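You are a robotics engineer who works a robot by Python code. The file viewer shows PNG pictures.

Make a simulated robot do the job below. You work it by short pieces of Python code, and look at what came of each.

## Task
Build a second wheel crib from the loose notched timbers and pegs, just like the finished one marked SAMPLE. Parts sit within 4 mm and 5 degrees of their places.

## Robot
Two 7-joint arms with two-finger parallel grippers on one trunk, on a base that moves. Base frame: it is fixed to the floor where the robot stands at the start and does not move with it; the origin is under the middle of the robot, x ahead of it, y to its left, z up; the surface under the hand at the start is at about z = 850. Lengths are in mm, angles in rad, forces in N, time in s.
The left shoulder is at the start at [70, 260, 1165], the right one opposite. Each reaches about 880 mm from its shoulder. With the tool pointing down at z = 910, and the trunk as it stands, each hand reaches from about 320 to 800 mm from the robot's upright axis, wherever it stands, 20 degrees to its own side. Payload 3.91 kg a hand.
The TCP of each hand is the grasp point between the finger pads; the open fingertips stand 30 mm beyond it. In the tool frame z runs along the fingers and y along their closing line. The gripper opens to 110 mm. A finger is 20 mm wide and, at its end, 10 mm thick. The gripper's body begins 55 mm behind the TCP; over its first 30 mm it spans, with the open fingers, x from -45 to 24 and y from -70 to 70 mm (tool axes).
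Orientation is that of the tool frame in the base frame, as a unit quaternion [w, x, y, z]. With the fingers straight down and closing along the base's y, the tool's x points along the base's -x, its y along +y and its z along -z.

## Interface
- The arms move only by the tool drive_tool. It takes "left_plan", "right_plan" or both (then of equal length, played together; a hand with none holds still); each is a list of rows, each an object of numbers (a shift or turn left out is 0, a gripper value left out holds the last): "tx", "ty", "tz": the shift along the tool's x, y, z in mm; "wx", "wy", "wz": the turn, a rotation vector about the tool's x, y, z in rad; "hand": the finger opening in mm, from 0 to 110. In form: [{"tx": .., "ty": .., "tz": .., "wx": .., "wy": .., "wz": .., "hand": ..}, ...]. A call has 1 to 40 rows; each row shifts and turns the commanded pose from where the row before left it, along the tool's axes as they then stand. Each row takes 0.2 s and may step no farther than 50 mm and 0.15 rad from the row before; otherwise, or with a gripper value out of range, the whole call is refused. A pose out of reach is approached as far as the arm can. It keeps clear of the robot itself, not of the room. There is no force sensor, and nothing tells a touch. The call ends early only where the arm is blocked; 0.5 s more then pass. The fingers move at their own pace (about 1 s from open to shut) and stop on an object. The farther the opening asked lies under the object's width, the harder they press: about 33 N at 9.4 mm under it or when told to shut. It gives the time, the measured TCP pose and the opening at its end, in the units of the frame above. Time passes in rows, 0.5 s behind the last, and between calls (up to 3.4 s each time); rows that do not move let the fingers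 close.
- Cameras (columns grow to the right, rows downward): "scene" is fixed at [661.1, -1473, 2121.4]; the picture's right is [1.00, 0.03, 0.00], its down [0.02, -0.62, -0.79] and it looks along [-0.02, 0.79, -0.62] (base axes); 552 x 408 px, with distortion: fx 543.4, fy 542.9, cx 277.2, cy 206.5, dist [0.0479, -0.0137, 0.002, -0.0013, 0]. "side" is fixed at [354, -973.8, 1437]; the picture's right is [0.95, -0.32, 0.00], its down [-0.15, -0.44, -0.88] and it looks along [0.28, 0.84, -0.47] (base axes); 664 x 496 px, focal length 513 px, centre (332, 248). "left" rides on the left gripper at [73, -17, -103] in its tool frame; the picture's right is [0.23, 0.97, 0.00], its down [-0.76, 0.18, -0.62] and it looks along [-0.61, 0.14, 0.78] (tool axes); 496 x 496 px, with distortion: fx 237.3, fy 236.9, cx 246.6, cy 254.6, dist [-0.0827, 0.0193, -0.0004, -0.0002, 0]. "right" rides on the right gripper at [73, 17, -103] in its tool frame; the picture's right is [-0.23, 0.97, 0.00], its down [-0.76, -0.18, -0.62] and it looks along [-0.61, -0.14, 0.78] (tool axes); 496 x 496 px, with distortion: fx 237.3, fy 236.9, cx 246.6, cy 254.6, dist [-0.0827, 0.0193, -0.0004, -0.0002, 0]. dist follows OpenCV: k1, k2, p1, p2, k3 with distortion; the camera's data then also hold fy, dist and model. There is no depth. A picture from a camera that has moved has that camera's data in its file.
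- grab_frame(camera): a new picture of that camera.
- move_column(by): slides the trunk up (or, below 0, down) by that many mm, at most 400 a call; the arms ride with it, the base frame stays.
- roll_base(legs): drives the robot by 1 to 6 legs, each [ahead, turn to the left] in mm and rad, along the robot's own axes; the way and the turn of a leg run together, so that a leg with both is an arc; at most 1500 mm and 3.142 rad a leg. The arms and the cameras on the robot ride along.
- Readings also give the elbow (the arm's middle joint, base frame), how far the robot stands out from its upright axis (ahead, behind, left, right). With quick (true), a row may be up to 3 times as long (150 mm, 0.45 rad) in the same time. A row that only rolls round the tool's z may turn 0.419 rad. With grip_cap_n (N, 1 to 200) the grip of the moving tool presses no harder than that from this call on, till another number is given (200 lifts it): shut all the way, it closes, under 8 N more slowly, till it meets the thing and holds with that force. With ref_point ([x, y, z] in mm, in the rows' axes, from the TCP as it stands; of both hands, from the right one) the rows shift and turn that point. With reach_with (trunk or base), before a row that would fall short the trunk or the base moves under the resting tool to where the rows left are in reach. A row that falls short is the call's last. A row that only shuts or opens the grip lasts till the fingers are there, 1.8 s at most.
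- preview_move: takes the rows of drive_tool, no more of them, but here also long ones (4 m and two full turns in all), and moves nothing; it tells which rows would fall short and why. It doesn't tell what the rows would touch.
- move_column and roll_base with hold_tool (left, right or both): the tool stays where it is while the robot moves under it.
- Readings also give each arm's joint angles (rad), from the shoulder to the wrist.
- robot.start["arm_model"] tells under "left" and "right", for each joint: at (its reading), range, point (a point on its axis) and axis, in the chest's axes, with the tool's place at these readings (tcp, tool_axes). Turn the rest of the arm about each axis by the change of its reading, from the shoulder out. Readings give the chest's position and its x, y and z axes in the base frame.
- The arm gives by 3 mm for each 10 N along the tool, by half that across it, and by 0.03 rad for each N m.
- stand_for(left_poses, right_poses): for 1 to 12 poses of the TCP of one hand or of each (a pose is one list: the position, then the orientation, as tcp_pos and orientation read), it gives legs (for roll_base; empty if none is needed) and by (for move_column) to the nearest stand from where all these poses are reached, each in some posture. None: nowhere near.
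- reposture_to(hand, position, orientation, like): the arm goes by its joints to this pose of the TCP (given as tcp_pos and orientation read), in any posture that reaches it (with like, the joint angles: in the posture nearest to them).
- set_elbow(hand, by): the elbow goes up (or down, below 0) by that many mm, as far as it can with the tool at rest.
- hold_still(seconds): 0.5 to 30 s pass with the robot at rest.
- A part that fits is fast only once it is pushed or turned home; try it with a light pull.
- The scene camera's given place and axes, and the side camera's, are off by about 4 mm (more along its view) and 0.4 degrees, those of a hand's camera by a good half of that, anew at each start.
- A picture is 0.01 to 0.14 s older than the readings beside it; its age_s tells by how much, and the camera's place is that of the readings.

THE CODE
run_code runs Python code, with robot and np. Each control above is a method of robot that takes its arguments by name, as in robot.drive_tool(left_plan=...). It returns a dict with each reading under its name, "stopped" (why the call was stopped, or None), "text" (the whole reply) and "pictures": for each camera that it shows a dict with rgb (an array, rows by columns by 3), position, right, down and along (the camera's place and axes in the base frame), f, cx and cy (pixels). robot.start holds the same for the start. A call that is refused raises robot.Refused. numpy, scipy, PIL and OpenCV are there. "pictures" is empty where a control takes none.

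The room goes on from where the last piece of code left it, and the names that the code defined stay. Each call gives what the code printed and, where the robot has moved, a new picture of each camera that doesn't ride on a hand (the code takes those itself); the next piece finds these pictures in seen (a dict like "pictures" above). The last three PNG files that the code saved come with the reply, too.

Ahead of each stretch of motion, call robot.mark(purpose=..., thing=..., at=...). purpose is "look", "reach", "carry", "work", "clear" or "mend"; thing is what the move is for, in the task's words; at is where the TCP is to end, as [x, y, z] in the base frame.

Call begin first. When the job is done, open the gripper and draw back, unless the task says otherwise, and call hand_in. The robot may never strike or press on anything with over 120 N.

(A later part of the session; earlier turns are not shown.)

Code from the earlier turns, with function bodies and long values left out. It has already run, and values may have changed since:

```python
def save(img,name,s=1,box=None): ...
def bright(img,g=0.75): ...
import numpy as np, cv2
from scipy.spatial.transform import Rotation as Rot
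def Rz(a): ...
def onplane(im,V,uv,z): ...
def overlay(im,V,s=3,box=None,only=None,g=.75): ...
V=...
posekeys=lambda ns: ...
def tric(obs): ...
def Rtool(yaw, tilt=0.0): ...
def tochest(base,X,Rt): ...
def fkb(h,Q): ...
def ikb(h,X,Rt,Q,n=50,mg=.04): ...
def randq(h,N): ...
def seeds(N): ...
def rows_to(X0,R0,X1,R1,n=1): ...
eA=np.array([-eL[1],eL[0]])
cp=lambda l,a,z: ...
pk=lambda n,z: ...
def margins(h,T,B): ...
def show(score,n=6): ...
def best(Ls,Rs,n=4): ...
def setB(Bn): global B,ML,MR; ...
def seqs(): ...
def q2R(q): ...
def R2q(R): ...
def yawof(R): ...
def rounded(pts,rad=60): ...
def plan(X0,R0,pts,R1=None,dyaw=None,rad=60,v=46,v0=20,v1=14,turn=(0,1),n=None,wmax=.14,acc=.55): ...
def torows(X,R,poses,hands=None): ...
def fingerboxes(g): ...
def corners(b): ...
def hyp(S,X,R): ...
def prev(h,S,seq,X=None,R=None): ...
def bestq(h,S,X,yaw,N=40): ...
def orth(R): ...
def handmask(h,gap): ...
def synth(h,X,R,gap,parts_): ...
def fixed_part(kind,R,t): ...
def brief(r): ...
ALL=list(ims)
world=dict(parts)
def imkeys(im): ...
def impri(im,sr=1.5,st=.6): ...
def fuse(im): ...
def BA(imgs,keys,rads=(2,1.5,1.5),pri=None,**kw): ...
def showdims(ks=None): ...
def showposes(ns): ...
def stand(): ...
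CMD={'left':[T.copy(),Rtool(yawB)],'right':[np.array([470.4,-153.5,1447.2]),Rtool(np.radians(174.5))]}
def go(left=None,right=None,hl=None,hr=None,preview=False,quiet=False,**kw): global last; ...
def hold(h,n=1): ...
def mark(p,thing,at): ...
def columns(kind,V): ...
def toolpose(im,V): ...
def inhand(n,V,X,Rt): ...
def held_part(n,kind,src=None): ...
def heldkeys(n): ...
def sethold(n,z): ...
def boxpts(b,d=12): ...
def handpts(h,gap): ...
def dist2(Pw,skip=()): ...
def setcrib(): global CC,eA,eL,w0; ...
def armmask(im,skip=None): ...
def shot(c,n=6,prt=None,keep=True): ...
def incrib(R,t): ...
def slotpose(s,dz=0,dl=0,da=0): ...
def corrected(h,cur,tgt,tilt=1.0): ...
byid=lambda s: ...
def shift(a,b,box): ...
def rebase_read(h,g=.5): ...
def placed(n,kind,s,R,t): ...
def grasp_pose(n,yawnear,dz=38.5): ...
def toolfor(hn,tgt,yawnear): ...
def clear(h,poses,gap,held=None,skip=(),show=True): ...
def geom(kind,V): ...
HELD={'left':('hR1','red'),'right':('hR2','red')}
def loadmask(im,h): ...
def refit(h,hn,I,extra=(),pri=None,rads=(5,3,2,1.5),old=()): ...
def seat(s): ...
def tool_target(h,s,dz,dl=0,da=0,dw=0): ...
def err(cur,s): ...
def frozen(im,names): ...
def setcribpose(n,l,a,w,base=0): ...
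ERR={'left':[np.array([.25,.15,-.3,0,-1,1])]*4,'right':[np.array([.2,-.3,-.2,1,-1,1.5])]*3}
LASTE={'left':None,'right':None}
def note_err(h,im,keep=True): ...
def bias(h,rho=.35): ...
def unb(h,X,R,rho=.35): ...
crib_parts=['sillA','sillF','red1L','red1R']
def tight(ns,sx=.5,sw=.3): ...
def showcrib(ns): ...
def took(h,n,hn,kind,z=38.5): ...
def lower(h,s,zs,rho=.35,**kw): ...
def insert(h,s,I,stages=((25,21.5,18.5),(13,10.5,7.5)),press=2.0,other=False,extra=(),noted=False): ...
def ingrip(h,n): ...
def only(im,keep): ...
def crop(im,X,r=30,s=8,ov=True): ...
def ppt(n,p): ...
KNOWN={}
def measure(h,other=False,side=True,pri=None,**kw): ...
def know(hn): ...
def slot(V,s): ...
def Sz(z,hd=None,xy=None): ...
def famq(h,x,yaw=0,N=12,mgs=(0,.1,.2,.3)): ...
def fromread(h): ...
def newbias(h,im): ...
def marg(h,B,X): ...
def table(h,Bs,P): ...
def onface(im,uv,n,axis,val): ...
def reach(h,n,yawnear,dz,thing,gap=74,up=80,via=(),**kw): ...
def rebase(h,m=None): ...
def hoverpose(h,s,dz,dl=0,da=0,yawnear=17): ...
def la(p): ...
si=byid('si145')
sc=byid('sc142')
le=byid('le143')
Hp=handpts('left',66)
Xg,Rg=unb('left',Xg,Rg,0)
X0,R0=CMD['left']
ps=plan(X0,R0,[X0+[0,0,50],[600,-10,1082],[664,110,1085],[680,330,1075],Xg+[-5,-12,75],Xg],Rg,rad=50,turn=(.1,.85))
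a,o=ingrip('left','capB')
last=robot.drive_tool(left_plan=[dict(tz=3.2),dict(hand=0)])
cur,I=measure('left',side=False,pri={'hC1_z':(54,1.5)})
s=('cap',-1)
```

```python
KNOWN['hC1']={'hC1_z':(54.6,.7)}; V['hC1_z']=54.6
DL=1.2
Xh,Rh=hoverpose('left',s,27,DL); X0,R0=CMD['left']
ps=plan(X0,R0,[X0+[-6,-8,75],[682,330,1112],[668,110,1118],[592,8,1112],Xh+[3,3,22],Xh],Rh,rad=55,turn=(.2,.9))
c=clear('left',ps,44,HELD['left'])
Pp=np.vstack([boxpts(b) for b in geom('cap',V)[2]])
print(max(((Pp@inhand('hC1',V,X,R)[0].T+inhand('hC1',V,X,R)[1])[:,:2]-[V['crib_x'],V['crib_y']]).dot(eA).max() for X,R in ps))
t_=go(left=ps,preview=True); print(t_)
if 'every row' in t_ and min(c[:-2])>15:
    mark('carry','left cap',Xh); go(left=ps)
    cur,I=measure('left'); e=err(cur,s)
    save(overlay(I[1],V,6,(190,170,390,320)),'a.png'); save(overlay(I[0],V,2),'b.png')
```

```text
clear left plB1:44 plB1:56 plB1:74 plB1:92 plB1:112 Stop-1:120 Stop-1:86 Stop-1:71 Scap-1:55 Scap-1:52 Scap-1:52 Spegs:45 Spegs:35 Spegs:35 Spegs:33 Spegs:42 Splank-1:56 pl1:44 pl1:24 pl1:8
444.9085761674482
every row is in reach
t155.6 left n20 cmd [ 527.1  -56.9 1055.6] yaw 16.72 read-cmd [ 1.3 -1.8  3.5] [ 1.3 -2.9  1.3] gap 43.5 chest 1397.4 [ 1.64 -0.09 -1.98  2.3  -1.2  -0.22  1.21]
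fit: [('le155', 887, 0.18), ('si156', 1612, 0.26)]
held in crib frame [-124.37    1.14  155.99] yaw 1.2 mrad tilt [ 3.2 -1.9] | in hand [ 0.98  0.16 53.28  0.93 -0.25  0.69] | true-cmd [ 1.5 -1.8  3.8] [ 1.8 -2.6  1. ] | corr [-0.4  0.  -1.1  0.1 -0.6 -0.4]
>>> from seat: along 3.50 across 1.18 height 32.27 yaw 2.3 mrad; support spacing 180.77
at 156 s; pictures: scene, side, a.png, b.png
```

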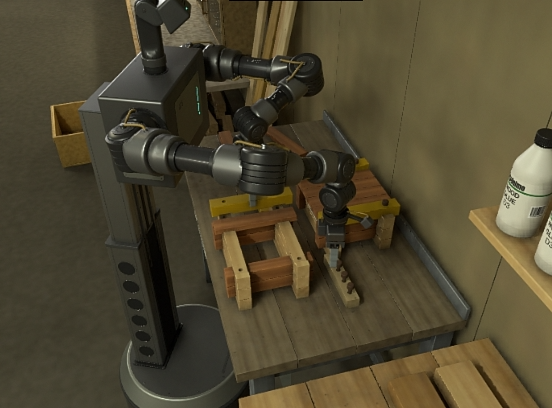

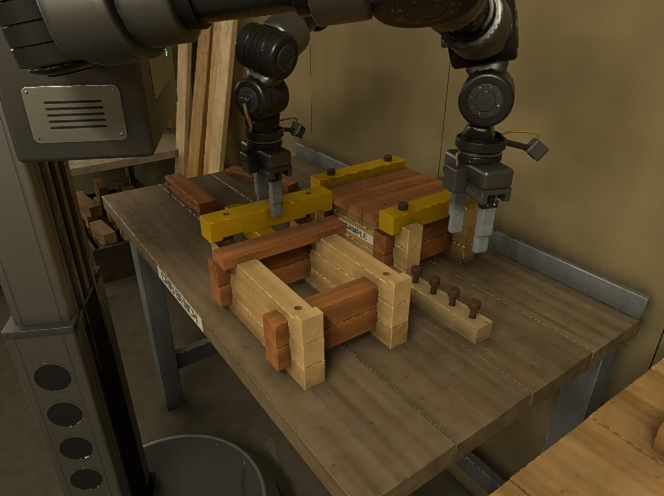

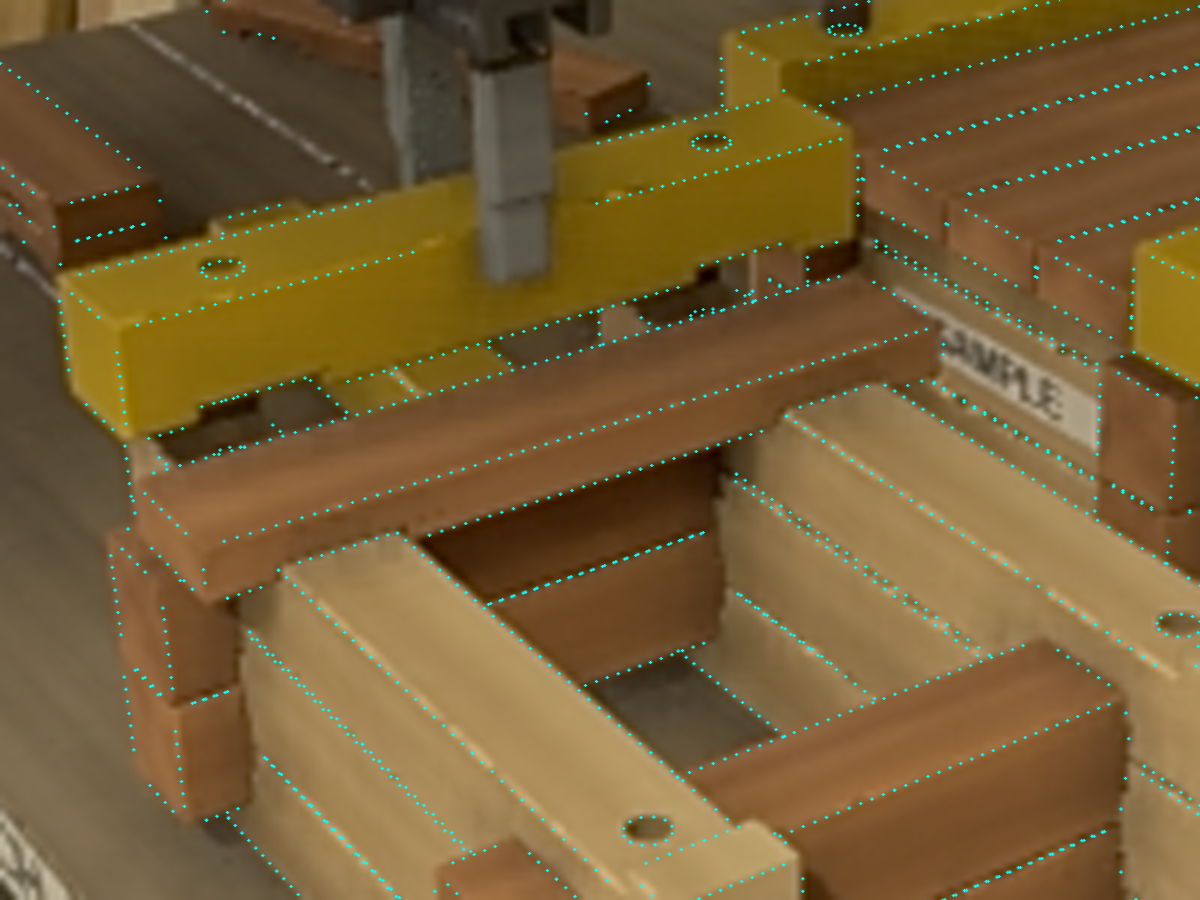

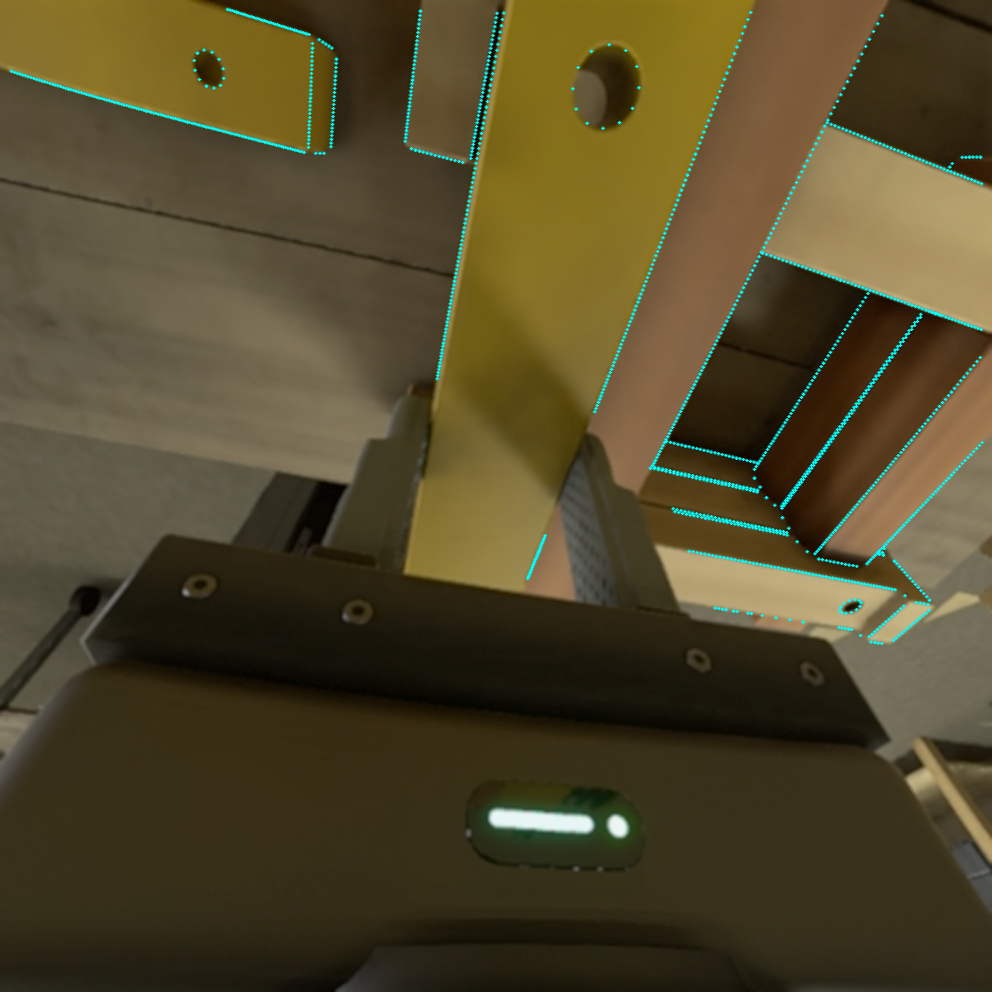

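```python
KNOWN['hC1']={'hC1_z':(53.8,.7)}
ex=posekeys(['topN','topF','pl1'])
cur=refit('left','hC1',I,extra=ex+['rh','Wc'],pri=dict(KNOWN['hC1'],**tight(['topN','topF','pl1'],.7,.3)),rads=(3,2,1.5)); e=err(cur,s)
showcrib(['topN','topF','pl1']); print(V['rh'],V['Wc'])
know('hC1')
e0=note_err('left',I[0]); ERR['left'][:]=[e0,e0*[.4,.4,1,.3,.3,.3]]; rebase('left')
mark('carry','left cap',tool_target('left',s,0)[0])
lower('left',s,(24,20.5,16,12),dl=DL)
cur,I=measure('left',rads=(3,2,1.5)); e=err(cur,s)
```

```text
fit: [('le155', 895, 0.16), ('si156', 1615, 0.27)]
held in crib frame [-124.54    0.98  156.12] yaw 0.5 mrad tilt [ 2.7 -2.5] | in hand [ 1.08  0.12 52.91  0.79 -0.29  0.57] | true-cmd [ 1.2 -1.8  3.5] [ 1.6 -3.3  0.2] | corr [ 0.1 -0.  -0.1 -0.1 -0.4 -0.1]
>>> from seat: along 3.41 across 1.08 height 32.40 yaw 2.0 mrad; support spacing 180.11
topN [ -0.82 -90.7 ] yaw -4.3 | topF [-0.55 89.42] yaw -4.1 | pl1 [-77.37   0.62] yaw -1.8 | 
6.5938360385334 44.02192307490491
t157.0 left n4 cmd [ 526.6  -56.5 1038.8] yaw 16.62 read-cmd [-1.2  0.2 -2.7] [ 2.5 -2.1  3.1] gap 43.5 chest 1397.4 [ 1.59 -0.1  -2.03  2.27 -1.2  -0.28  1.18]
fit: [('le157', 844, 0.16), ('si158', 1581, 0.25)]
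held in crib frame [-127.85   -1.44  133.89] yaw -0.1 mrad tilt [ 3.  -1.1] | in hand [ 1.06  0.11 52.89  0.84 -1.57  1.27] | true-cmd [-1.6  0.3 -1.9] [ 3.1 -2.4  2.1] | corr [ 0.8 -1.1  0.3 -0.2  0.2 -0.3]
>>> from seat: along 0.10 across -1.34 height 10.17 yaw 1.3 mrad; support spacing 180.11
at 157 s; pictures: scene, side
```

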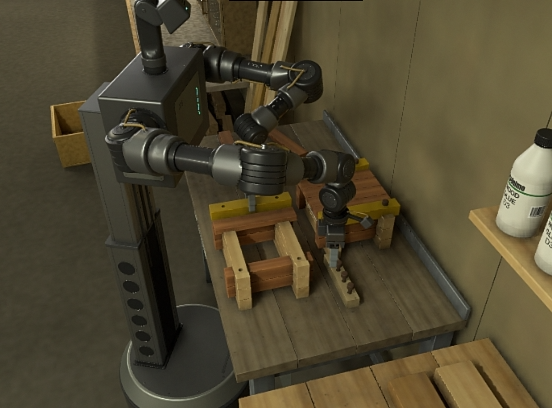

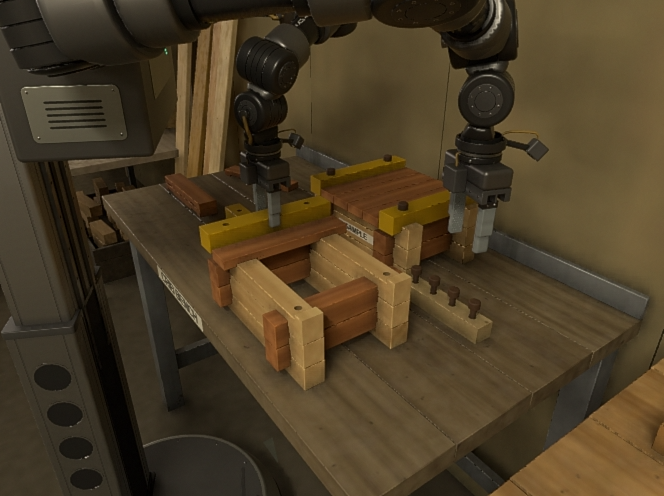

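```python
note_err('left',I[0]); lower('left',s,(10,7,4.5,1.8),dl=1.0)
cur,I=measure('left',rads=(3,2,1.5)); e=err(cur,s)
save(overlay(I[0],V,5,(170,0,400,130)),'a.png'); save(bright(I[1]['rgb']),'b.png',7,(190,180,360,290))
```

```text
t158.0 left n4 cmd [ 527.5  -56.7 1029.6] yaw 16.59 read-cmd [-0.8  3.2 -1.8] [ 4.  -3.   3.6] gap 43.5 chest 1397.4 [ 1.56 -0.09 -2.04  2.25 -1.2  -0.3   1.16]
fit: [('le159', 856, 0.19), ('si160', 1587, 0.26)]
held in crib frame [-127.73    0.07  124.1 ] yaw -1.3 mrad tilt [ 3.6 -0.8] | in hand [ 1.03  0.1  52.9   0.83 -1.47  1.35] | true-cmd [-1.   0.8 -2.5] [ 5.  -2.7  1.5] | corr [ 0.1 -0.9 -0.1  1.   0.5  0.5]
>>> from seat: along 0.21 across 0.17 height 0.38 yaw 0.2 mrad; support spacing 180.11
at 158 s; pictures: scene, side, a.png, b.png
```

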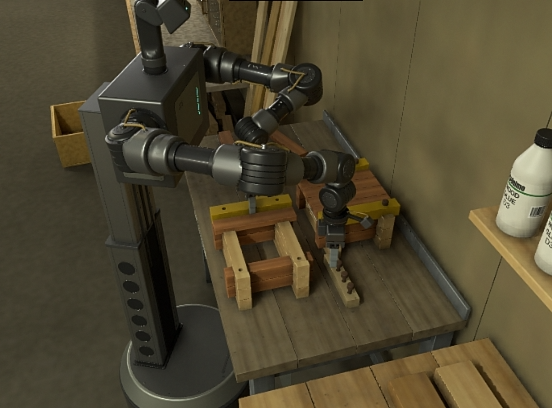

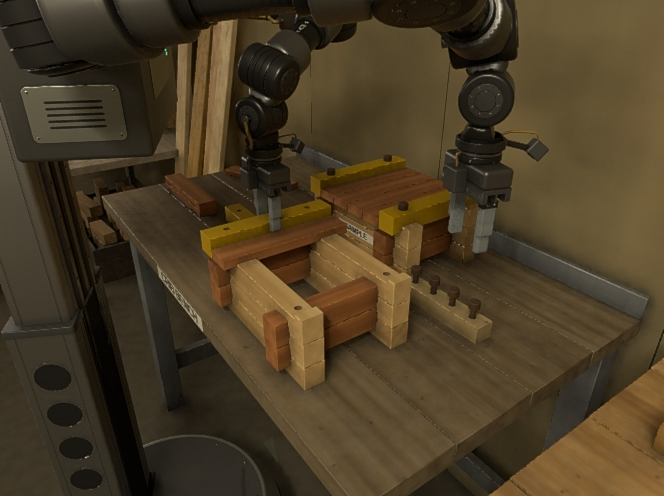

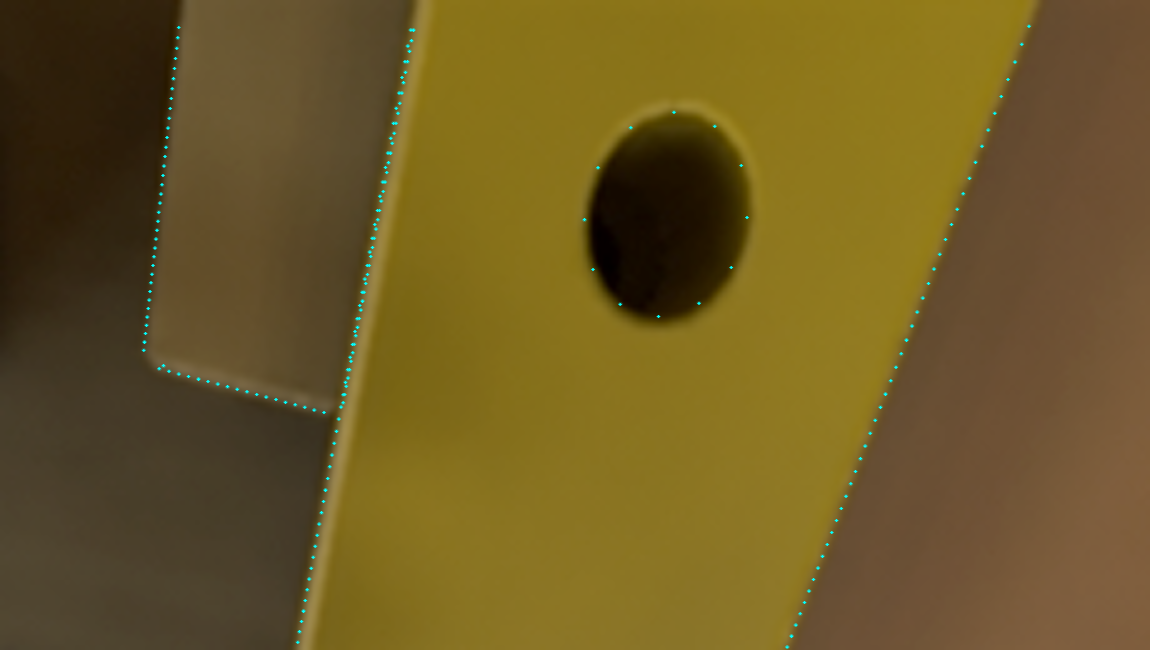

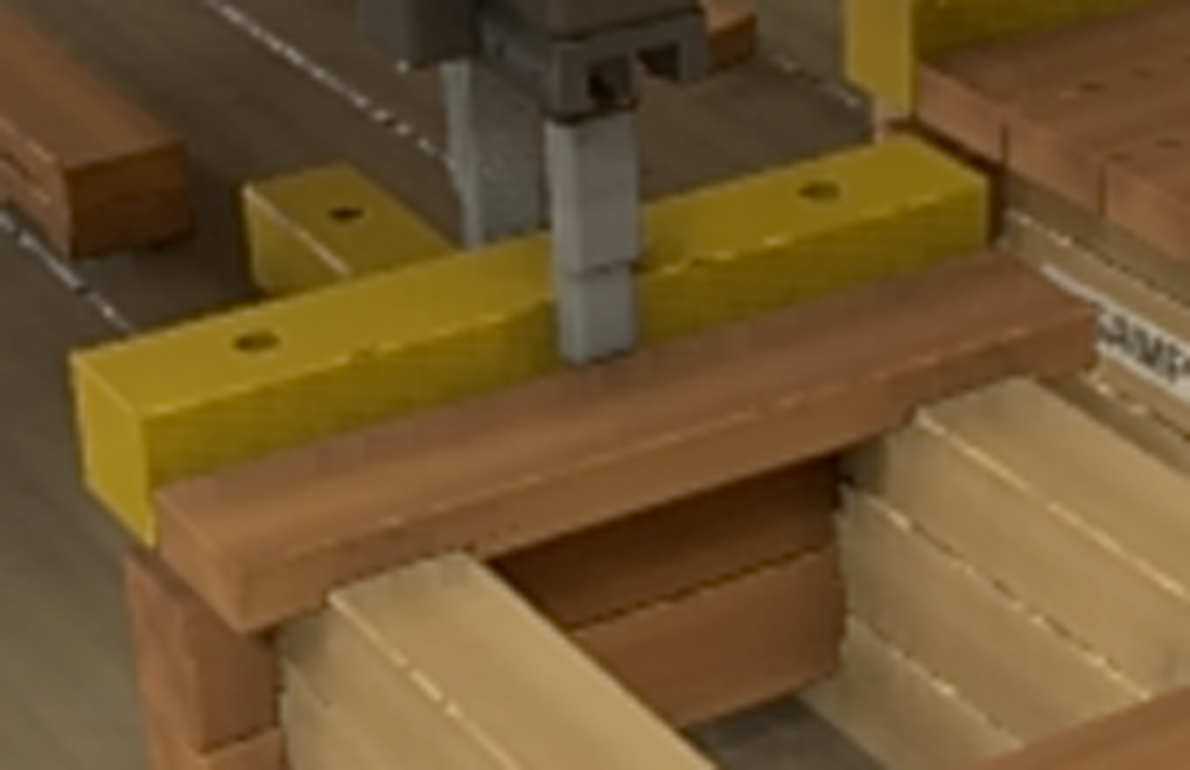

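```python
placed('capL','cap',s,*cur); HELD['left']=None; crib_parts.append('capL'); note_err('left',I[0])
X0,R0=CMD['left']; XL=np.array([652,470,1020.]); XR=np.array([588,-516,1110.])
pl=plan(X0,R0,[X0+[0,0,48],[596,8,1085],[664,110,1088],[672,300,1085],XL],Rtool(np.radians(127)),rad=50,turn=(.1,1))
pr_=plan(*CMD['right'],[XR],Rtool(np.radians(-12)),n=len(pl))
c1=clear('left',pl,70); t_=go(left=pl,right=pr_,preview=True); print(len(pl),t_)
if 'every row' in t_ and min(c1[1:])>20:
    mark('clear','left cap',X0+[0,0,48]); last=robot.drive_tool(left_plan=[dict(hand=60)])
    mark('reach','second plank',XL); go(left=pl,right=pr_,hl={3:74})
    last=robot.roll_base(legs=[[-80,np.radians(-26)]],hold_tool='left'); print(last['text'])
```

```text
clear left capL:19 capL:38 capL:42 capL:44 capL:53 Scap-1:50 Spegs:32 Spegs:30 Spegs:41 Scap-1:71 Stop-1:100 Stop-1:130 Stop-1:164 plB1:165 plB1:139 plB1:127 plB1:121
17 every row is in reach
t162.5 left n17 cmd [ 652.  470. 1020.] yaw 127.00 read-cmd [-0.9  1.6 -1.1] [-0.   4.5 -1.4] gap 73.8 chest 1398.0 [ 1.77  1.48 -2.24  1.81 -1.12 -0.09  1.1 ]
t162.5 right n17 cmd [ 588. -516. 1110.] yaw -12.00 read-cmd [-0.2 -0.2  1.4] [ 1.8 -2.2  1.2] gap 61.8 chest 1398.0 [ 1.89  1.04 -2.12  2.11 -1.25 -0.   -0.49]
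t: 167.0
left_tcp_pos: [653.8, 469.5, 1019.0]
left_orientation: [0.001, 0.449, 0.893, -0.001]
left_finger_gap: 73.8
left_joint angles: [1.613, 2.051, -1.998, 1.752, -1.189, -0.086, 0.937]
left_elbow: [444.0, 518.4, 1378.0]
right_tcp_pos: [274.9, -596.6, 1110.7]
right_orientation: [0.0, 0.944, -0.329, -0.001]
right_finger_gap: 61.8
right_joint angles: [1.902, 1.037, -2.121, 2.11, -1.262, 0.012, -0.48]
right_elbow: [61.5, -655.8, 1449.5]
trunk travel left (down, up): [-904.0, 36.0]
robot x, y, heading: [163.5, -31.0, -0.61]
stands out: [520.0, 284.0, 751.0, 651.0]
chest position: [159.5, -27.4, 1393.0]
chest axes: [[0.8204, -0.5718, -0.0001], [0.5718, 0.8204, -0.0002], [0.0002, 0.0001, 1.0]]
at 167 s; pictures: scene, side
```

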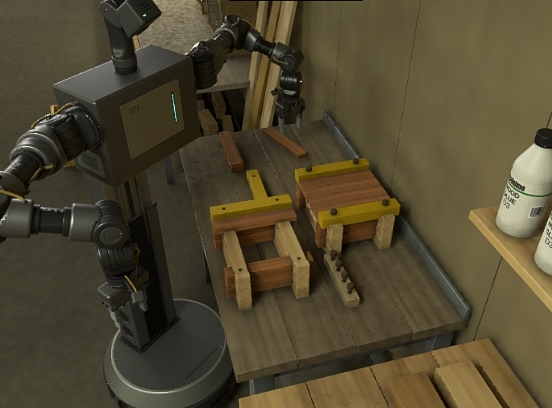

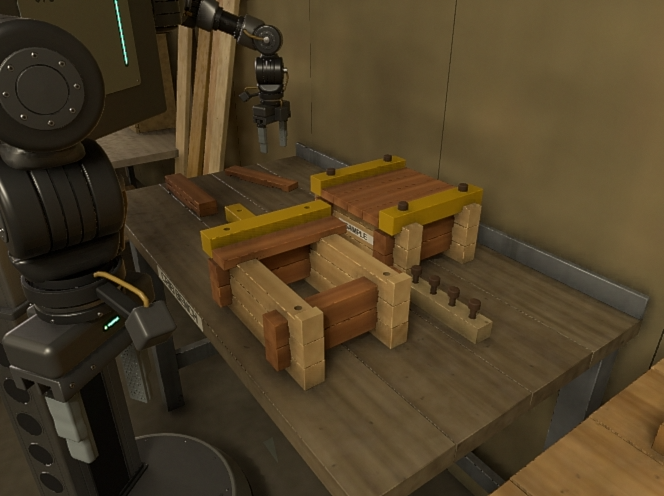

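```python
le=shot('left'); si=shot('side'); sc=shot('scene')
ns=['plB1','plA1','plA2','capA']
BA([le,si,sc],posekeys(ns+['capL','pl1']),pri=tight(ns+['capL','pl1'],1,.6),rads=(5,3,2,1.5)); showposes(ns); showcrib(['capL','pl1'])
ERR['left'].clear(); e0=note_err('left',le); print(e0.round(1),(np.array(last['left_tcp_pos'])-CMD['left'][0]).round(1)); rebase('left',e0*[.7,.7,.7,.3,.3,.5]); ERR['left'][:]=[np.zeros(6)]; LASTE['left']=None
fromread('right')
a,o=reach('left','plB1',127,35.5,'second plank')
save(overlay(a,V,2),'a.png')
```

```text
fit: [('le161', 633, 0.17), ('si162', 1693, 0.25), ('sc163', 1083, 0.2)]
plB1 628.2 588.4 -52.96 | plA1 399.7 496.4 -72.97 | plA2 398.4 495.5 -72.76 | capA 537.0 194.6 -74.7 | 
capL [-128.87   -0.01] yaw -1.9 | pl1 [-77.2    0.37] yaw -2.6 | 
[ 0.8 -0.7 -0.9 -1.4  0.6 -7.3] [ 1.8 -0.5 -1. ]
clear left plB1:110 plB1:93 plB1:72 plB1:36 plB1:12 plB1:11
t168.9 left n6 cmd [628.2 588.4 885.6] yaw 127.04 read-cmd [ 0.9 -1.  -0.7] [-1.8  0.9 -7.4] gap 73.8 chest 1393.2 [ 2.18  2.1  -2.56  1.   -1.04 -0.02  0.29]
fit: [('le164', 197, 0.13)]
plB1 in tool [ 1.38  1.71 35.32] yaw mrad 8.1
true-cmd [-0.1 -1.8 -0.2 -0.8  1.  -7.6]
at 169 s; pictures: scene, side, a.png
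```

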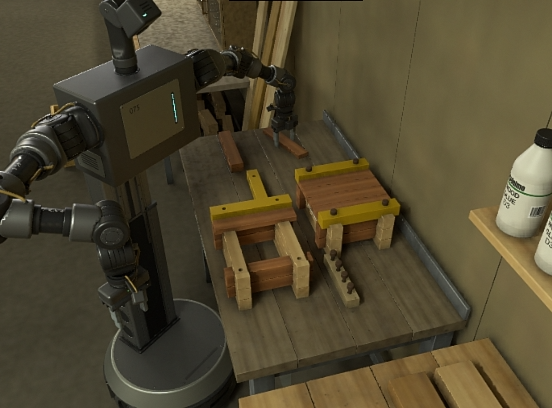

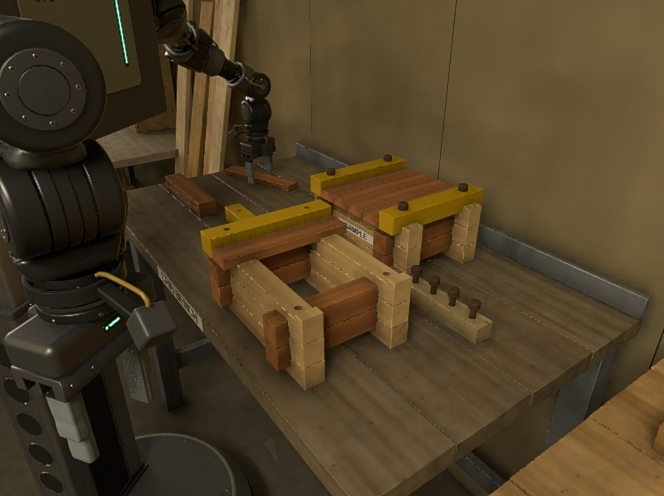

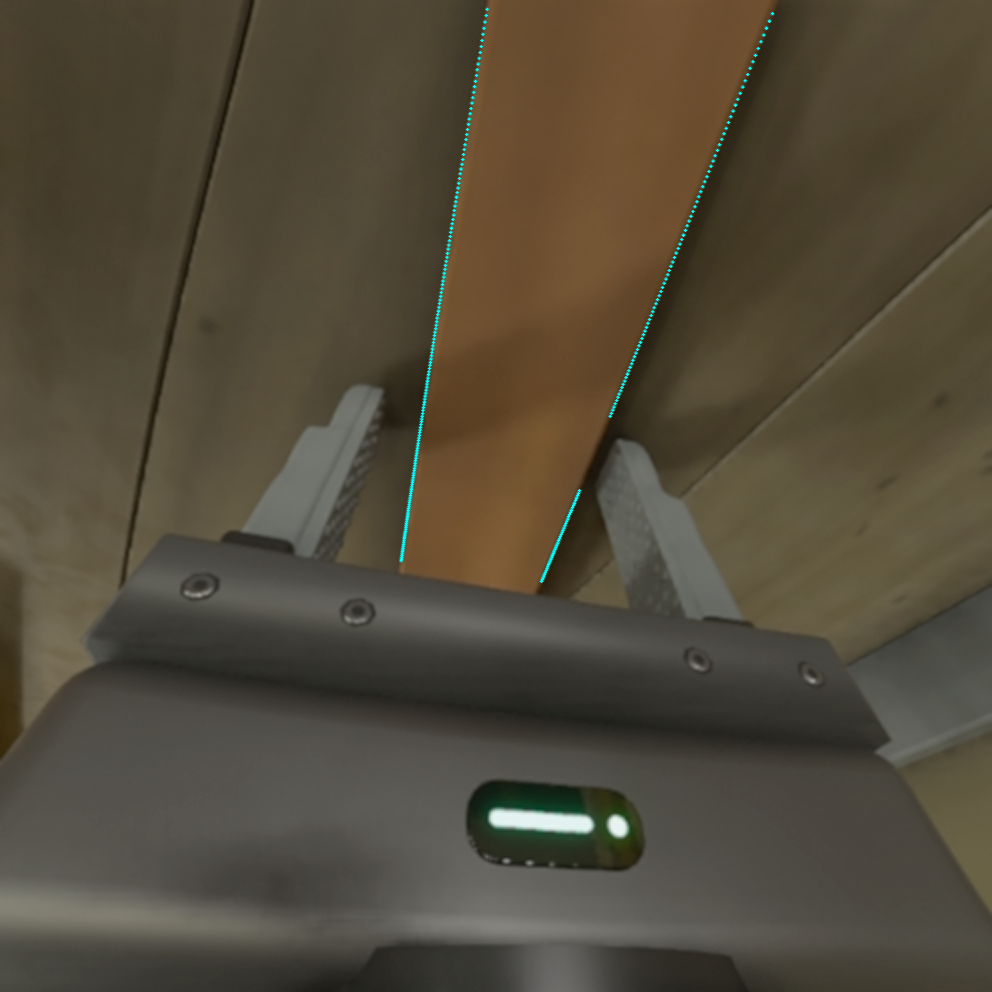

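```python
ERR['left'].pop(); LASTE['left']=None
last=robot.drive_tool(left_plan=[dict(hand=0)]); print('gap',last['left_finger_gap'])
took('left','plB1','hP2','plank',o[2]); V['hP2_x']=o[0]; KNOWN['hP2']={'hP2_x':(o[0],1.)}
def lof(n): return incrib(*world[n]['pose'](V,None))[0][0]
def dl_for(s,l): return l-la(seat(s)[1])[0]
s=('plank',-1); DL=dl_for(s,lof('pl1')+52+13.6); print(DL)
Xh,Rh=hoverpose('left',s,24,DL); X0,R0=CMD['left']
ps=plan(X0,R0,[X0+[0,-5,75],[672,330,1092],[676,100,1098],[612,-70,1092],Xh+[4,10,22],Xh],Rh,rad=60,turn=(.12,.88))
c=clear('left',ps,52,HELD['left']); t_=go(left=ps,preview=True); print(len(ps),t_)
if 'every row' in t_ and min(c[:-1])>15:
    mark('carry','second plank',Xh); go(left=ps)
    cur,I=measure('left'); e=err(cur,s)
    save(overlay(I[1],V,6,(190,170,390,320)),'a.png'); save(overlay(I[0],V,2),'b.png')
```

```text
gap 51.6
15.397984467410188
clear left plA1:148 plA2:150 plA2:156 plA2:170 Stop-1:148 Stop-1:113 Stop-1:82 Scap-1:61 Spegs:39 Spegs:44 Spegs:44 Spegs:38 Spegs:34 Spegs:35 Spegs:34 Spegs:42 capL:46 capL:42 capL:35 pl1:34 pl1:19 pl1:11
22 every row is in reach
t176.1 left n22 cmd [ 559.  -167.3 1033.2] yaw 16.58 read-cmd [ 0.6  1.2 -0. ] [2.  0.3 1.7] gap 51.6 chest 1394.8 [ 1.58  0.26 -1.97  2.05 -1.21 -0.17  1.08]
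fit: [('le165', 944, 0.34), ('si166', 1496, 0.24)]
held in crib frame [-13.39  -0.87 147.55] yaw 1.9 mrad tilt [-0.2  0.2] | in hand [ 1.09 -0.11 34.95 -0.28 -0.95 -2.05] | true-cmd [-0.5  1.5 -0.6] [ 0.3 -0.7  1.3] | corr [ 0.8  0.5  0.2 -0.9  0.1  0.1]
>>> from seat: along 13.66 across -0.34 height 23.81 yaw 3.4 mrad; support spacing 180.12
at 176 s; pictures: scene, side, a.png, b.png
```

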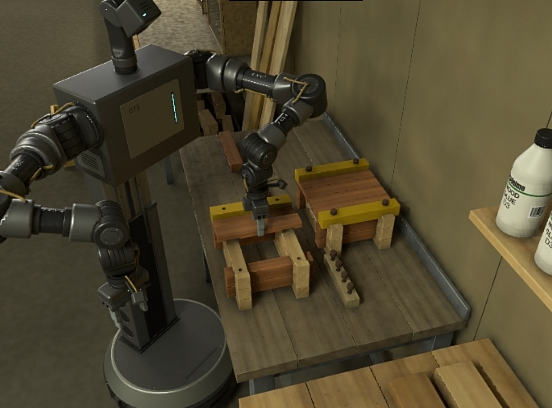

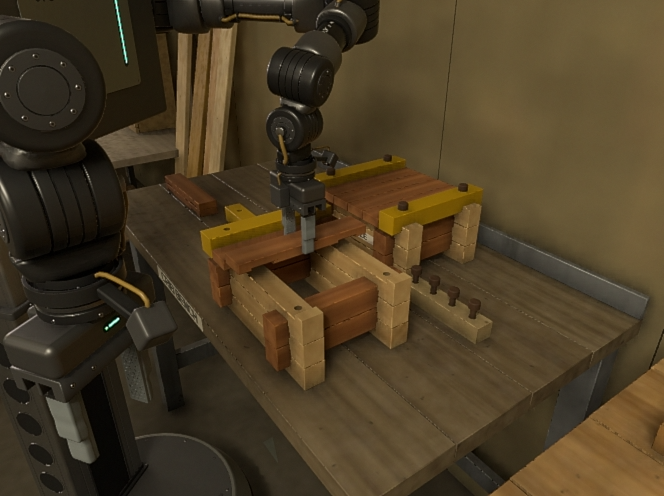

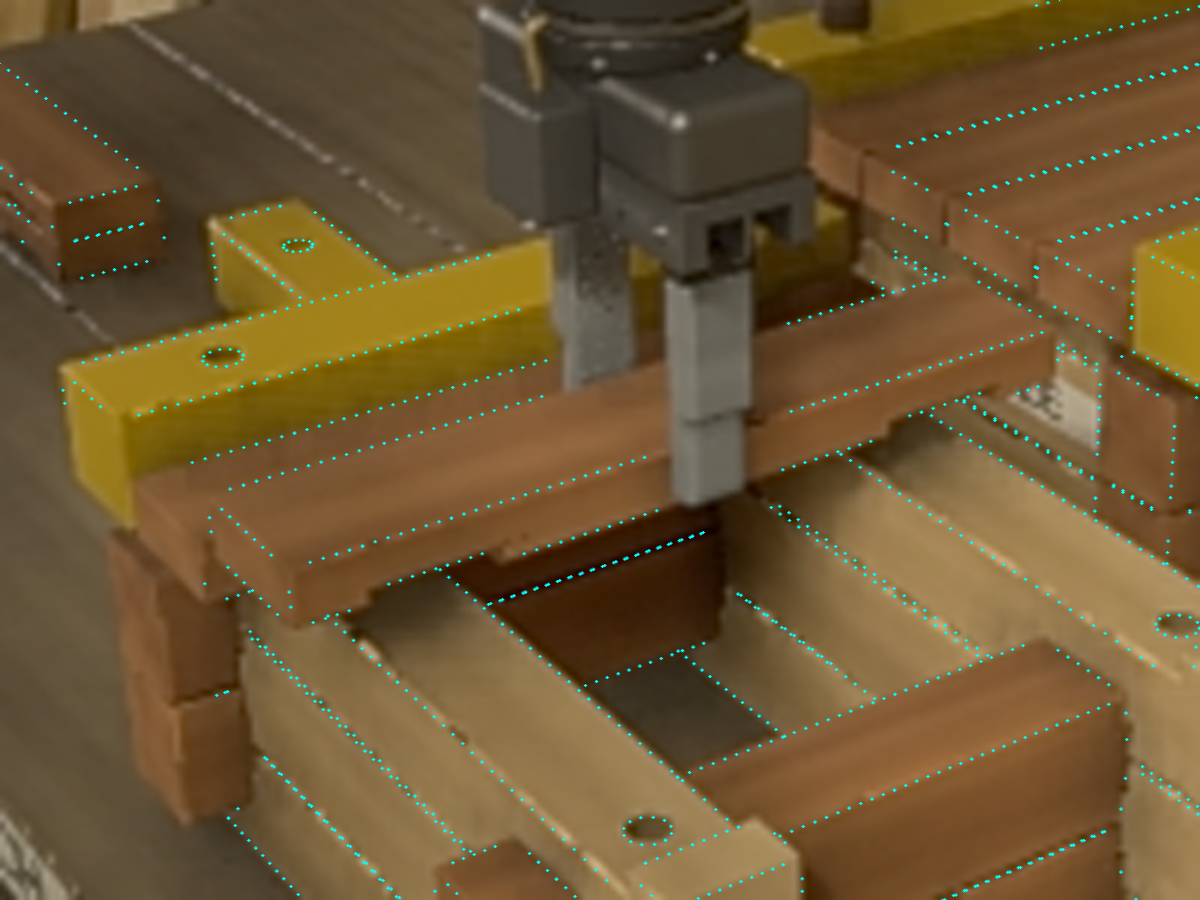

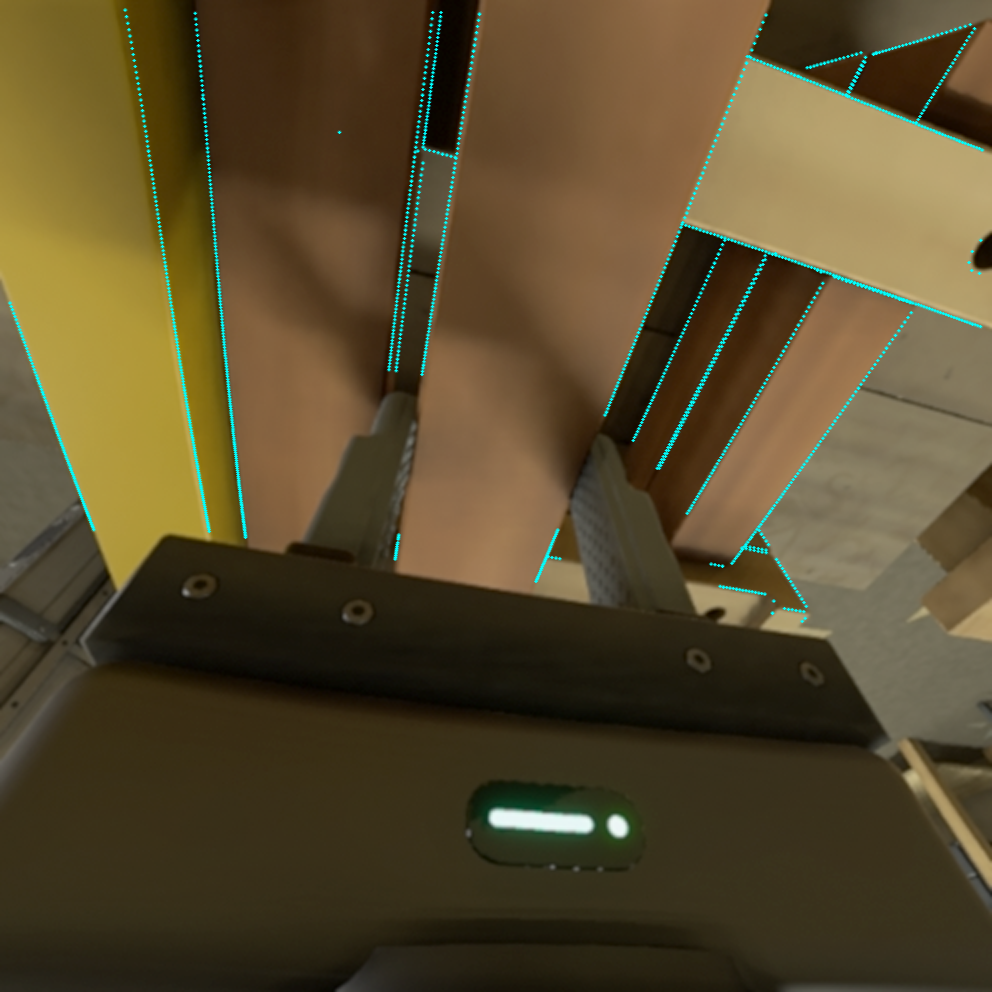

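```python
cur=refit('left','hP2',I,extra=posekeys(['capL','pl1']),pri=dict(KNOWN['hP2'],**tight(['capL','pl1'],1.,.4)),rads=(3,2,1.5)); e=err(cur,s); showcrib(['capL','pl1'])
know('hP2'); DL=dl_for(s,lof('pl1')+52+13.6)
note_err('left',I[0]); ERR['left'][:]=ERR['left'][-2:]
mark('carry','second plank',tool_target('left',s,0,dl=DL)[0])
lower('left',s,(17,10,6,3.8,1.5),dl=DL,rho=.6)
cur,I=measure('left',rads=(3,2,1.5)); e=err(cur,s); print(DL)
```

```text
fit: [('le165', 952, 0.27), ('si166', 1496, 0.25)]
held in crib frame [-13.49  -0.93 147.64] yaw 2.1 mrad tilt [-0. -0.] | in hand [ 1.11 -0.11 35.15 -0.31 -0.59 -2.04] | true-cmd [-0.6  1.6 -0.3] [ 0.4 -0.5  1.5] | corr [ 0.7  0.5 -0.  -1.   0.3 -0.1]
>>> from seat: along 13.56 across -0.40 height 23.90 yaw 3.6 mrad; support spacing 180.12
capL [-129.24    0.13] yaw -3.6 | pl1 [-77.16   0.26] yaw 1.5 | 
t177.3 left n5 cmd [ 559.9 -168.7 1010.8] yaw 16.40 read-cmd [0.  1.1 1.5] [-1.3 -2.7 -3.2] gap 51.6 chest 1396.5 [ 1.54  0.24 -2.01  2.   -1.18 -0.21  1.04]
fit: [('le167', 852, 0.32), ('si168', 1452, 0.24)]
held in crib frame [-10.89  -0.68 127.27] yaw -5.7 mrad tilt [-0.3 -3.6] | in hand [ 1.03 -0.03 35.18 -0.11 -0.77 -2.05] | true-cmd [-0.6  0.6  1.8] [ 1.4 -4.7 -3. ] | corr [ 1.3 -0.3 -0.5 -0.2  0.6 -0.1]
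>>> from seat: along 16.16 across -0.16 height 3.52 yaw -4.2 mrad; support spacing 180.12
15.435083659126667
at 177 s; pictures: scene, side
```

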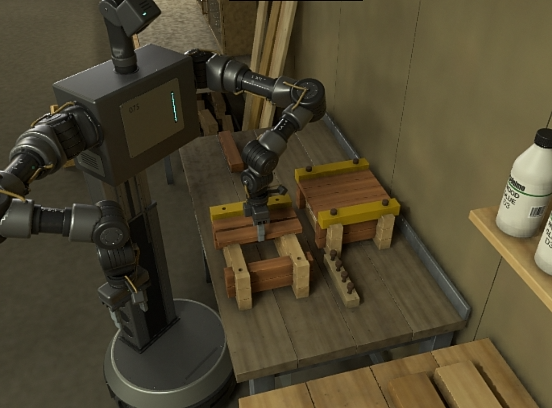

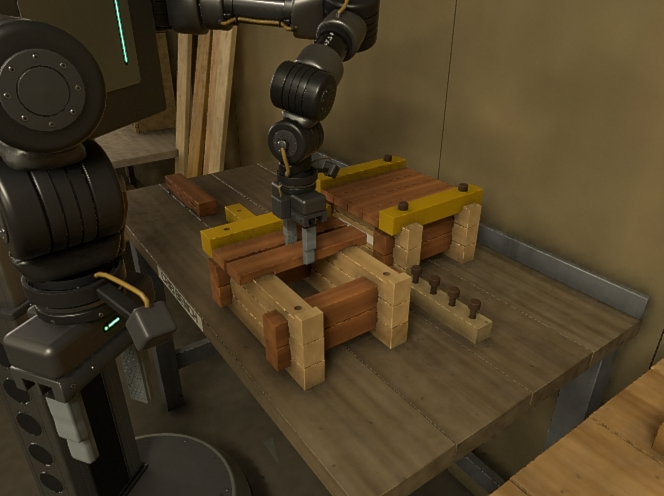

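```python
e0=note_err('left',I[0]); lower('left',s,(1.2,-2),dl=DL,rho=.5)
cur,I=measure('left',rads=(3,2,1.5)); e=err(cur,s)
save(bright(I[1]['rgb']),'a.png',7,(195,195,385,305)); save(overlay(I[0],V,4,(0,0,300,300)),'b.png')
```

```text
t178.0 left n2 cmd [ 559.9 -167.9 1005.9] yaw 16.57 read-cmd [ 0.  -0.3  3.4] [-0.7 -5.5 -8.2] gap 51.6 chest 1396.6 [ 1.53  0.24 -2.01  1.99 -1.17 -0.22  1.03]
fit: [('le169', 829, 0.34), ('si170', 1446, 0.24)]
held in crib frame [-11.54  -0.37 123.86] yaw -7.5 mrad tilt [-1.3 -3.6] | in hand [ 1.11 -0.03 35.23 -0.19 -0.21 -2.17] | true-cmd [-0.5  0.6  3.3] [ 1.  -7.2 -7.9] | corr [ 1.5 -0.4 -0.5 -0.9  0.2 -0.4]
>>> from seat: along 15.51 across 0.15 height 0.12 yaw -6.0 mrad; support spacing 180.12
at 178 s; pictures: scene, side, a.png, b.png
```

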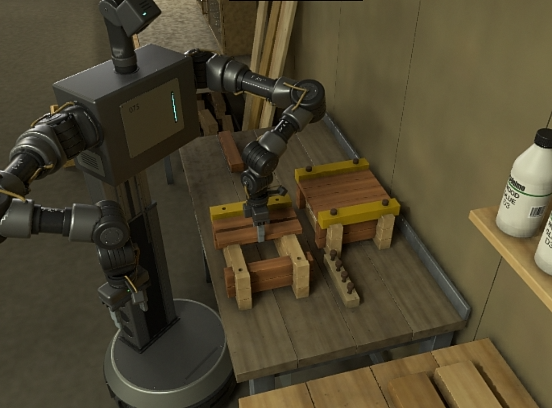

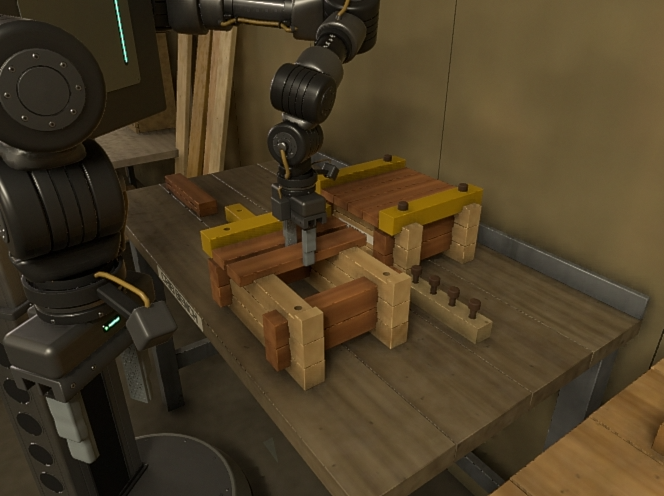

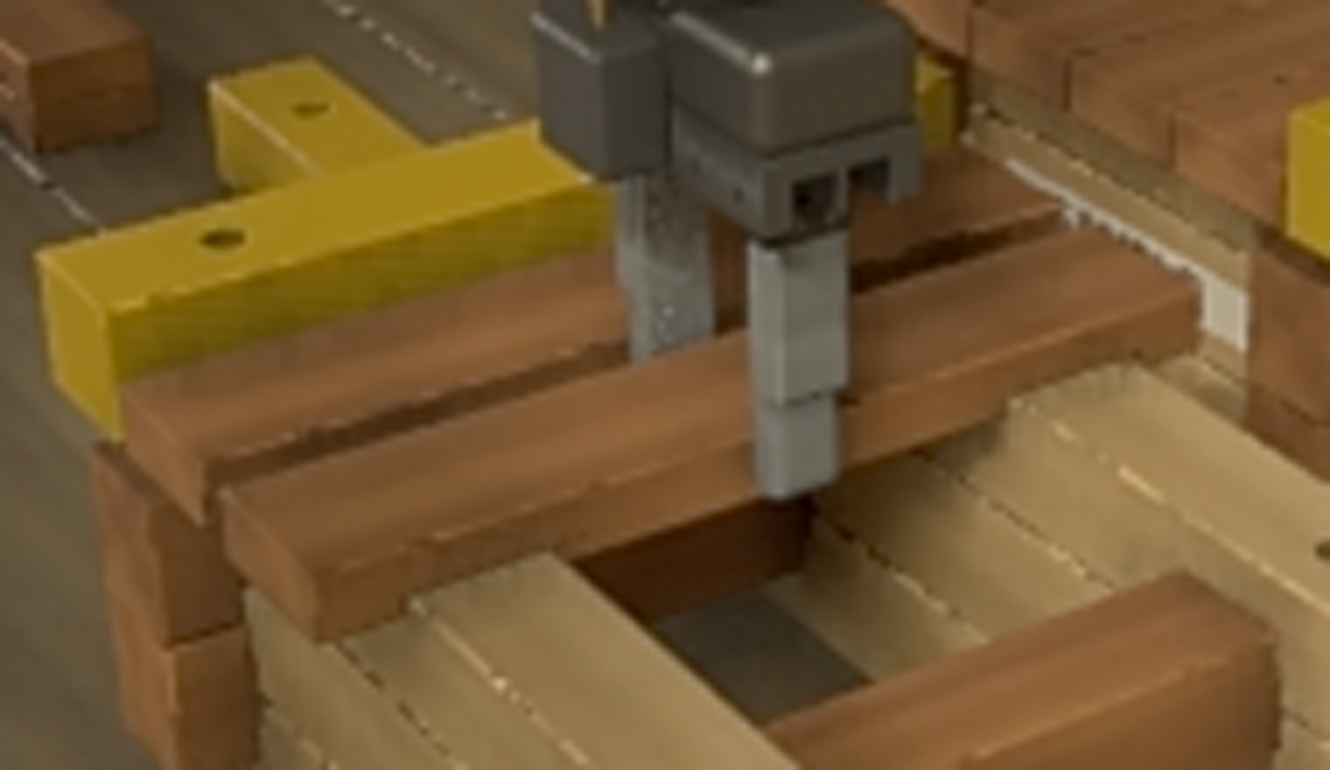

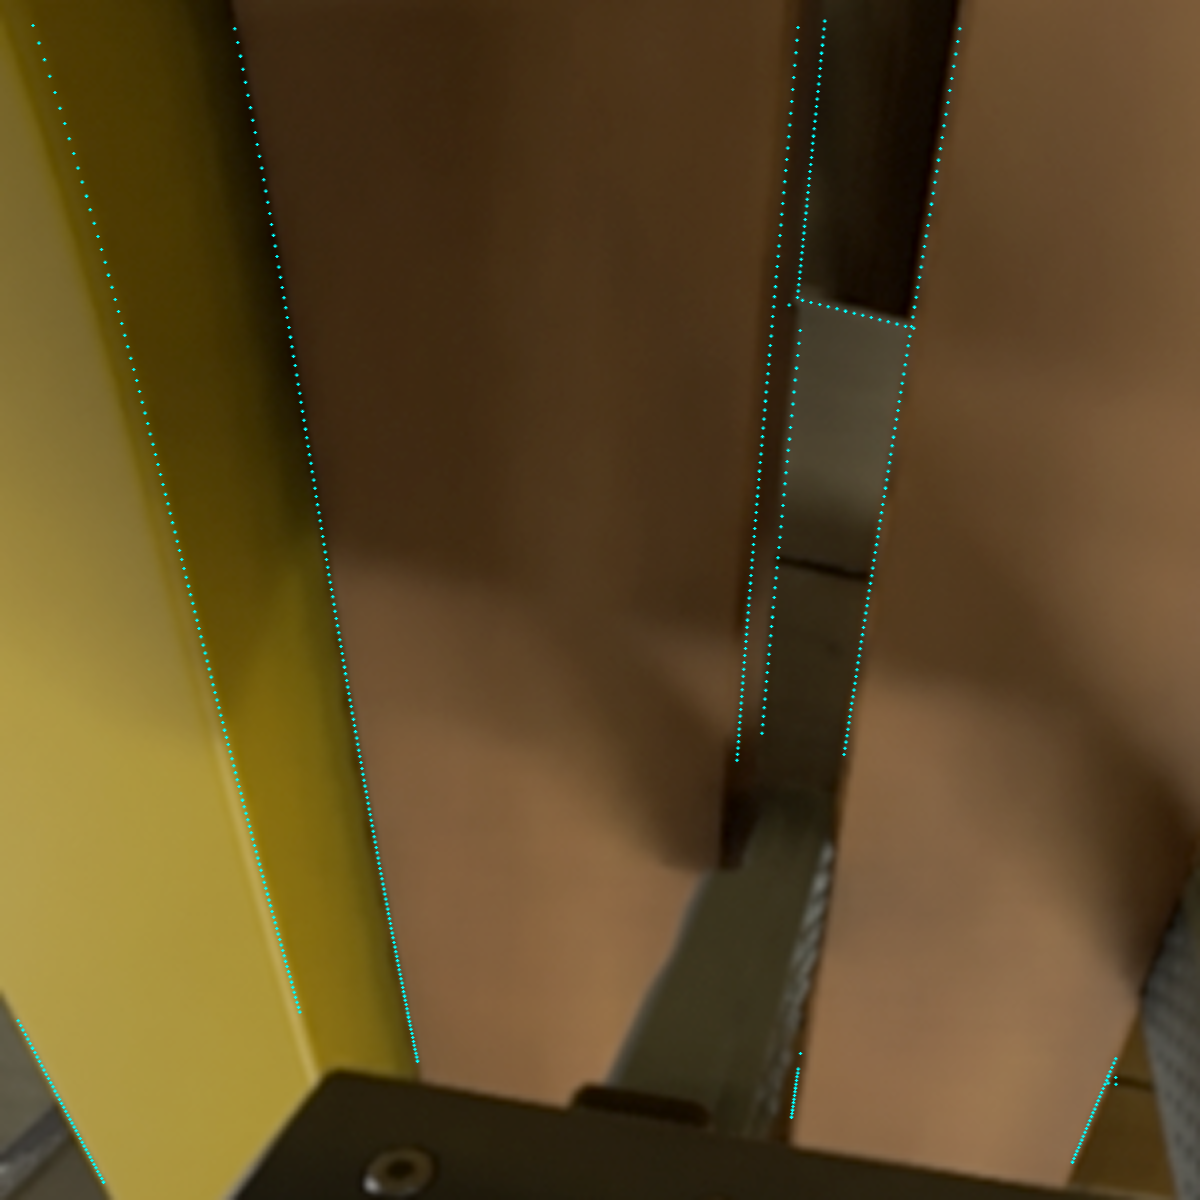

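```python
placed('pl2','plank',s,*cur); HELD['left']=None; crib_parts.append('pl2')
def freez(n,kind,s):
    V[n+'_z']=0.; V[n+'_p']=0.
    world[n]=dict(kind=kind,pose=lambda V,im:(Rz(V[n+'_w']*1e-2)@Rot.from_rotvec([0,V[n+'_p']*1e-3,0]).as_matrix(),np.array([V[n+'_x'],V[n+'_y'],V['zt']+slot(V,s)[1][2]+V[n+'_z']])))
    for im in ALL:
        if n in im['parts']: im['parts'][n]=world[n]
freez('capL','cap',('cap',-1)); freez('pl1','plank',('plank',-3))
ims=[byid(i) for i in('le165','le167','le169','si162','sc163','si170','le161','le143','le153','le123','le1','ri2','ri127','ri140')]
ks=posekeys(['capL','pl1'])+['capL_z','pl1_z','Hc','zc','zp','Hp']
BA(ims,ks,pri=dict(tight(['capL','pl1'],1,.4),capL_z=(0,2),pl1_z=(0,2),Hc=(38,1.5),zc=(V['zc'],1.5),zp=(V['zp'],1),Hp=(19,.5)),rads=(3,2,1.5))
showcrib(['capL','pl1']); print({k:round(V[k],2) for k in ks[-6:]},slot(V,('cap',1))[1][2],slot(V,('plank',1))[1][2])
Xg,Rg=grasp_pose('plA2',107,35); X0,R0=CMD['left']
ps=plan(X0,R0,[X0+[0,0,50],[615,-60,1080],[676,110,1088],[610,340,1060],Xg+[12,-8,75],Xg],Rg,rad=70,turn=(.1,.88))
c=clear('left',ps,60); print(len(ps),go(left=ps,preview=True))
```

```text
fit: [('le165', 933, 0.22), ('le167', 839, 0.24), ('le169', 830, 0.26), ('si162', 1688, 0.27), ('sc163', 1084, 0.21), ('si170', 1445, 0.25), ('le161', 633, 0.17), ('le143', 969, 0.19), ('le153', 441, 0.27), ('le123', 1098, 0.23), ('le1', 1683, 0.25), ('ri2', 1162, 0.25), ('ri127', 1485, 0.18), ('ri140', 874, 0.23)]
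capL [-129.04   -0.25] yaw -3.7 | pl1 [-77.89   0.46] yaw -1.1 | 
{'capL_z': np.float64(0.57), 'pl1_z': np.float64(-0.7), 'Hc': np.float64(37.79), 'zc': np.float64(-1.61), 'zp': np.float64(-2.22), 'Hp': np.float64(18.96)} 124.00340527105644 123.3905362312513
clear left pl2:10 capL:35 capL:29 capL:36 capL:40 capL:42 Scap-1:57 Spegs:41 Spegs:26 Scap-1:42 Stop-1:76 Stop-1:112 capA:143 capA:130 plA2:118 plA2:99 plA2:84 plA2:65 plA2:32 plA2:4 plA2:4
21 every row is in reach
at 178 s; pictures: scene, side
```

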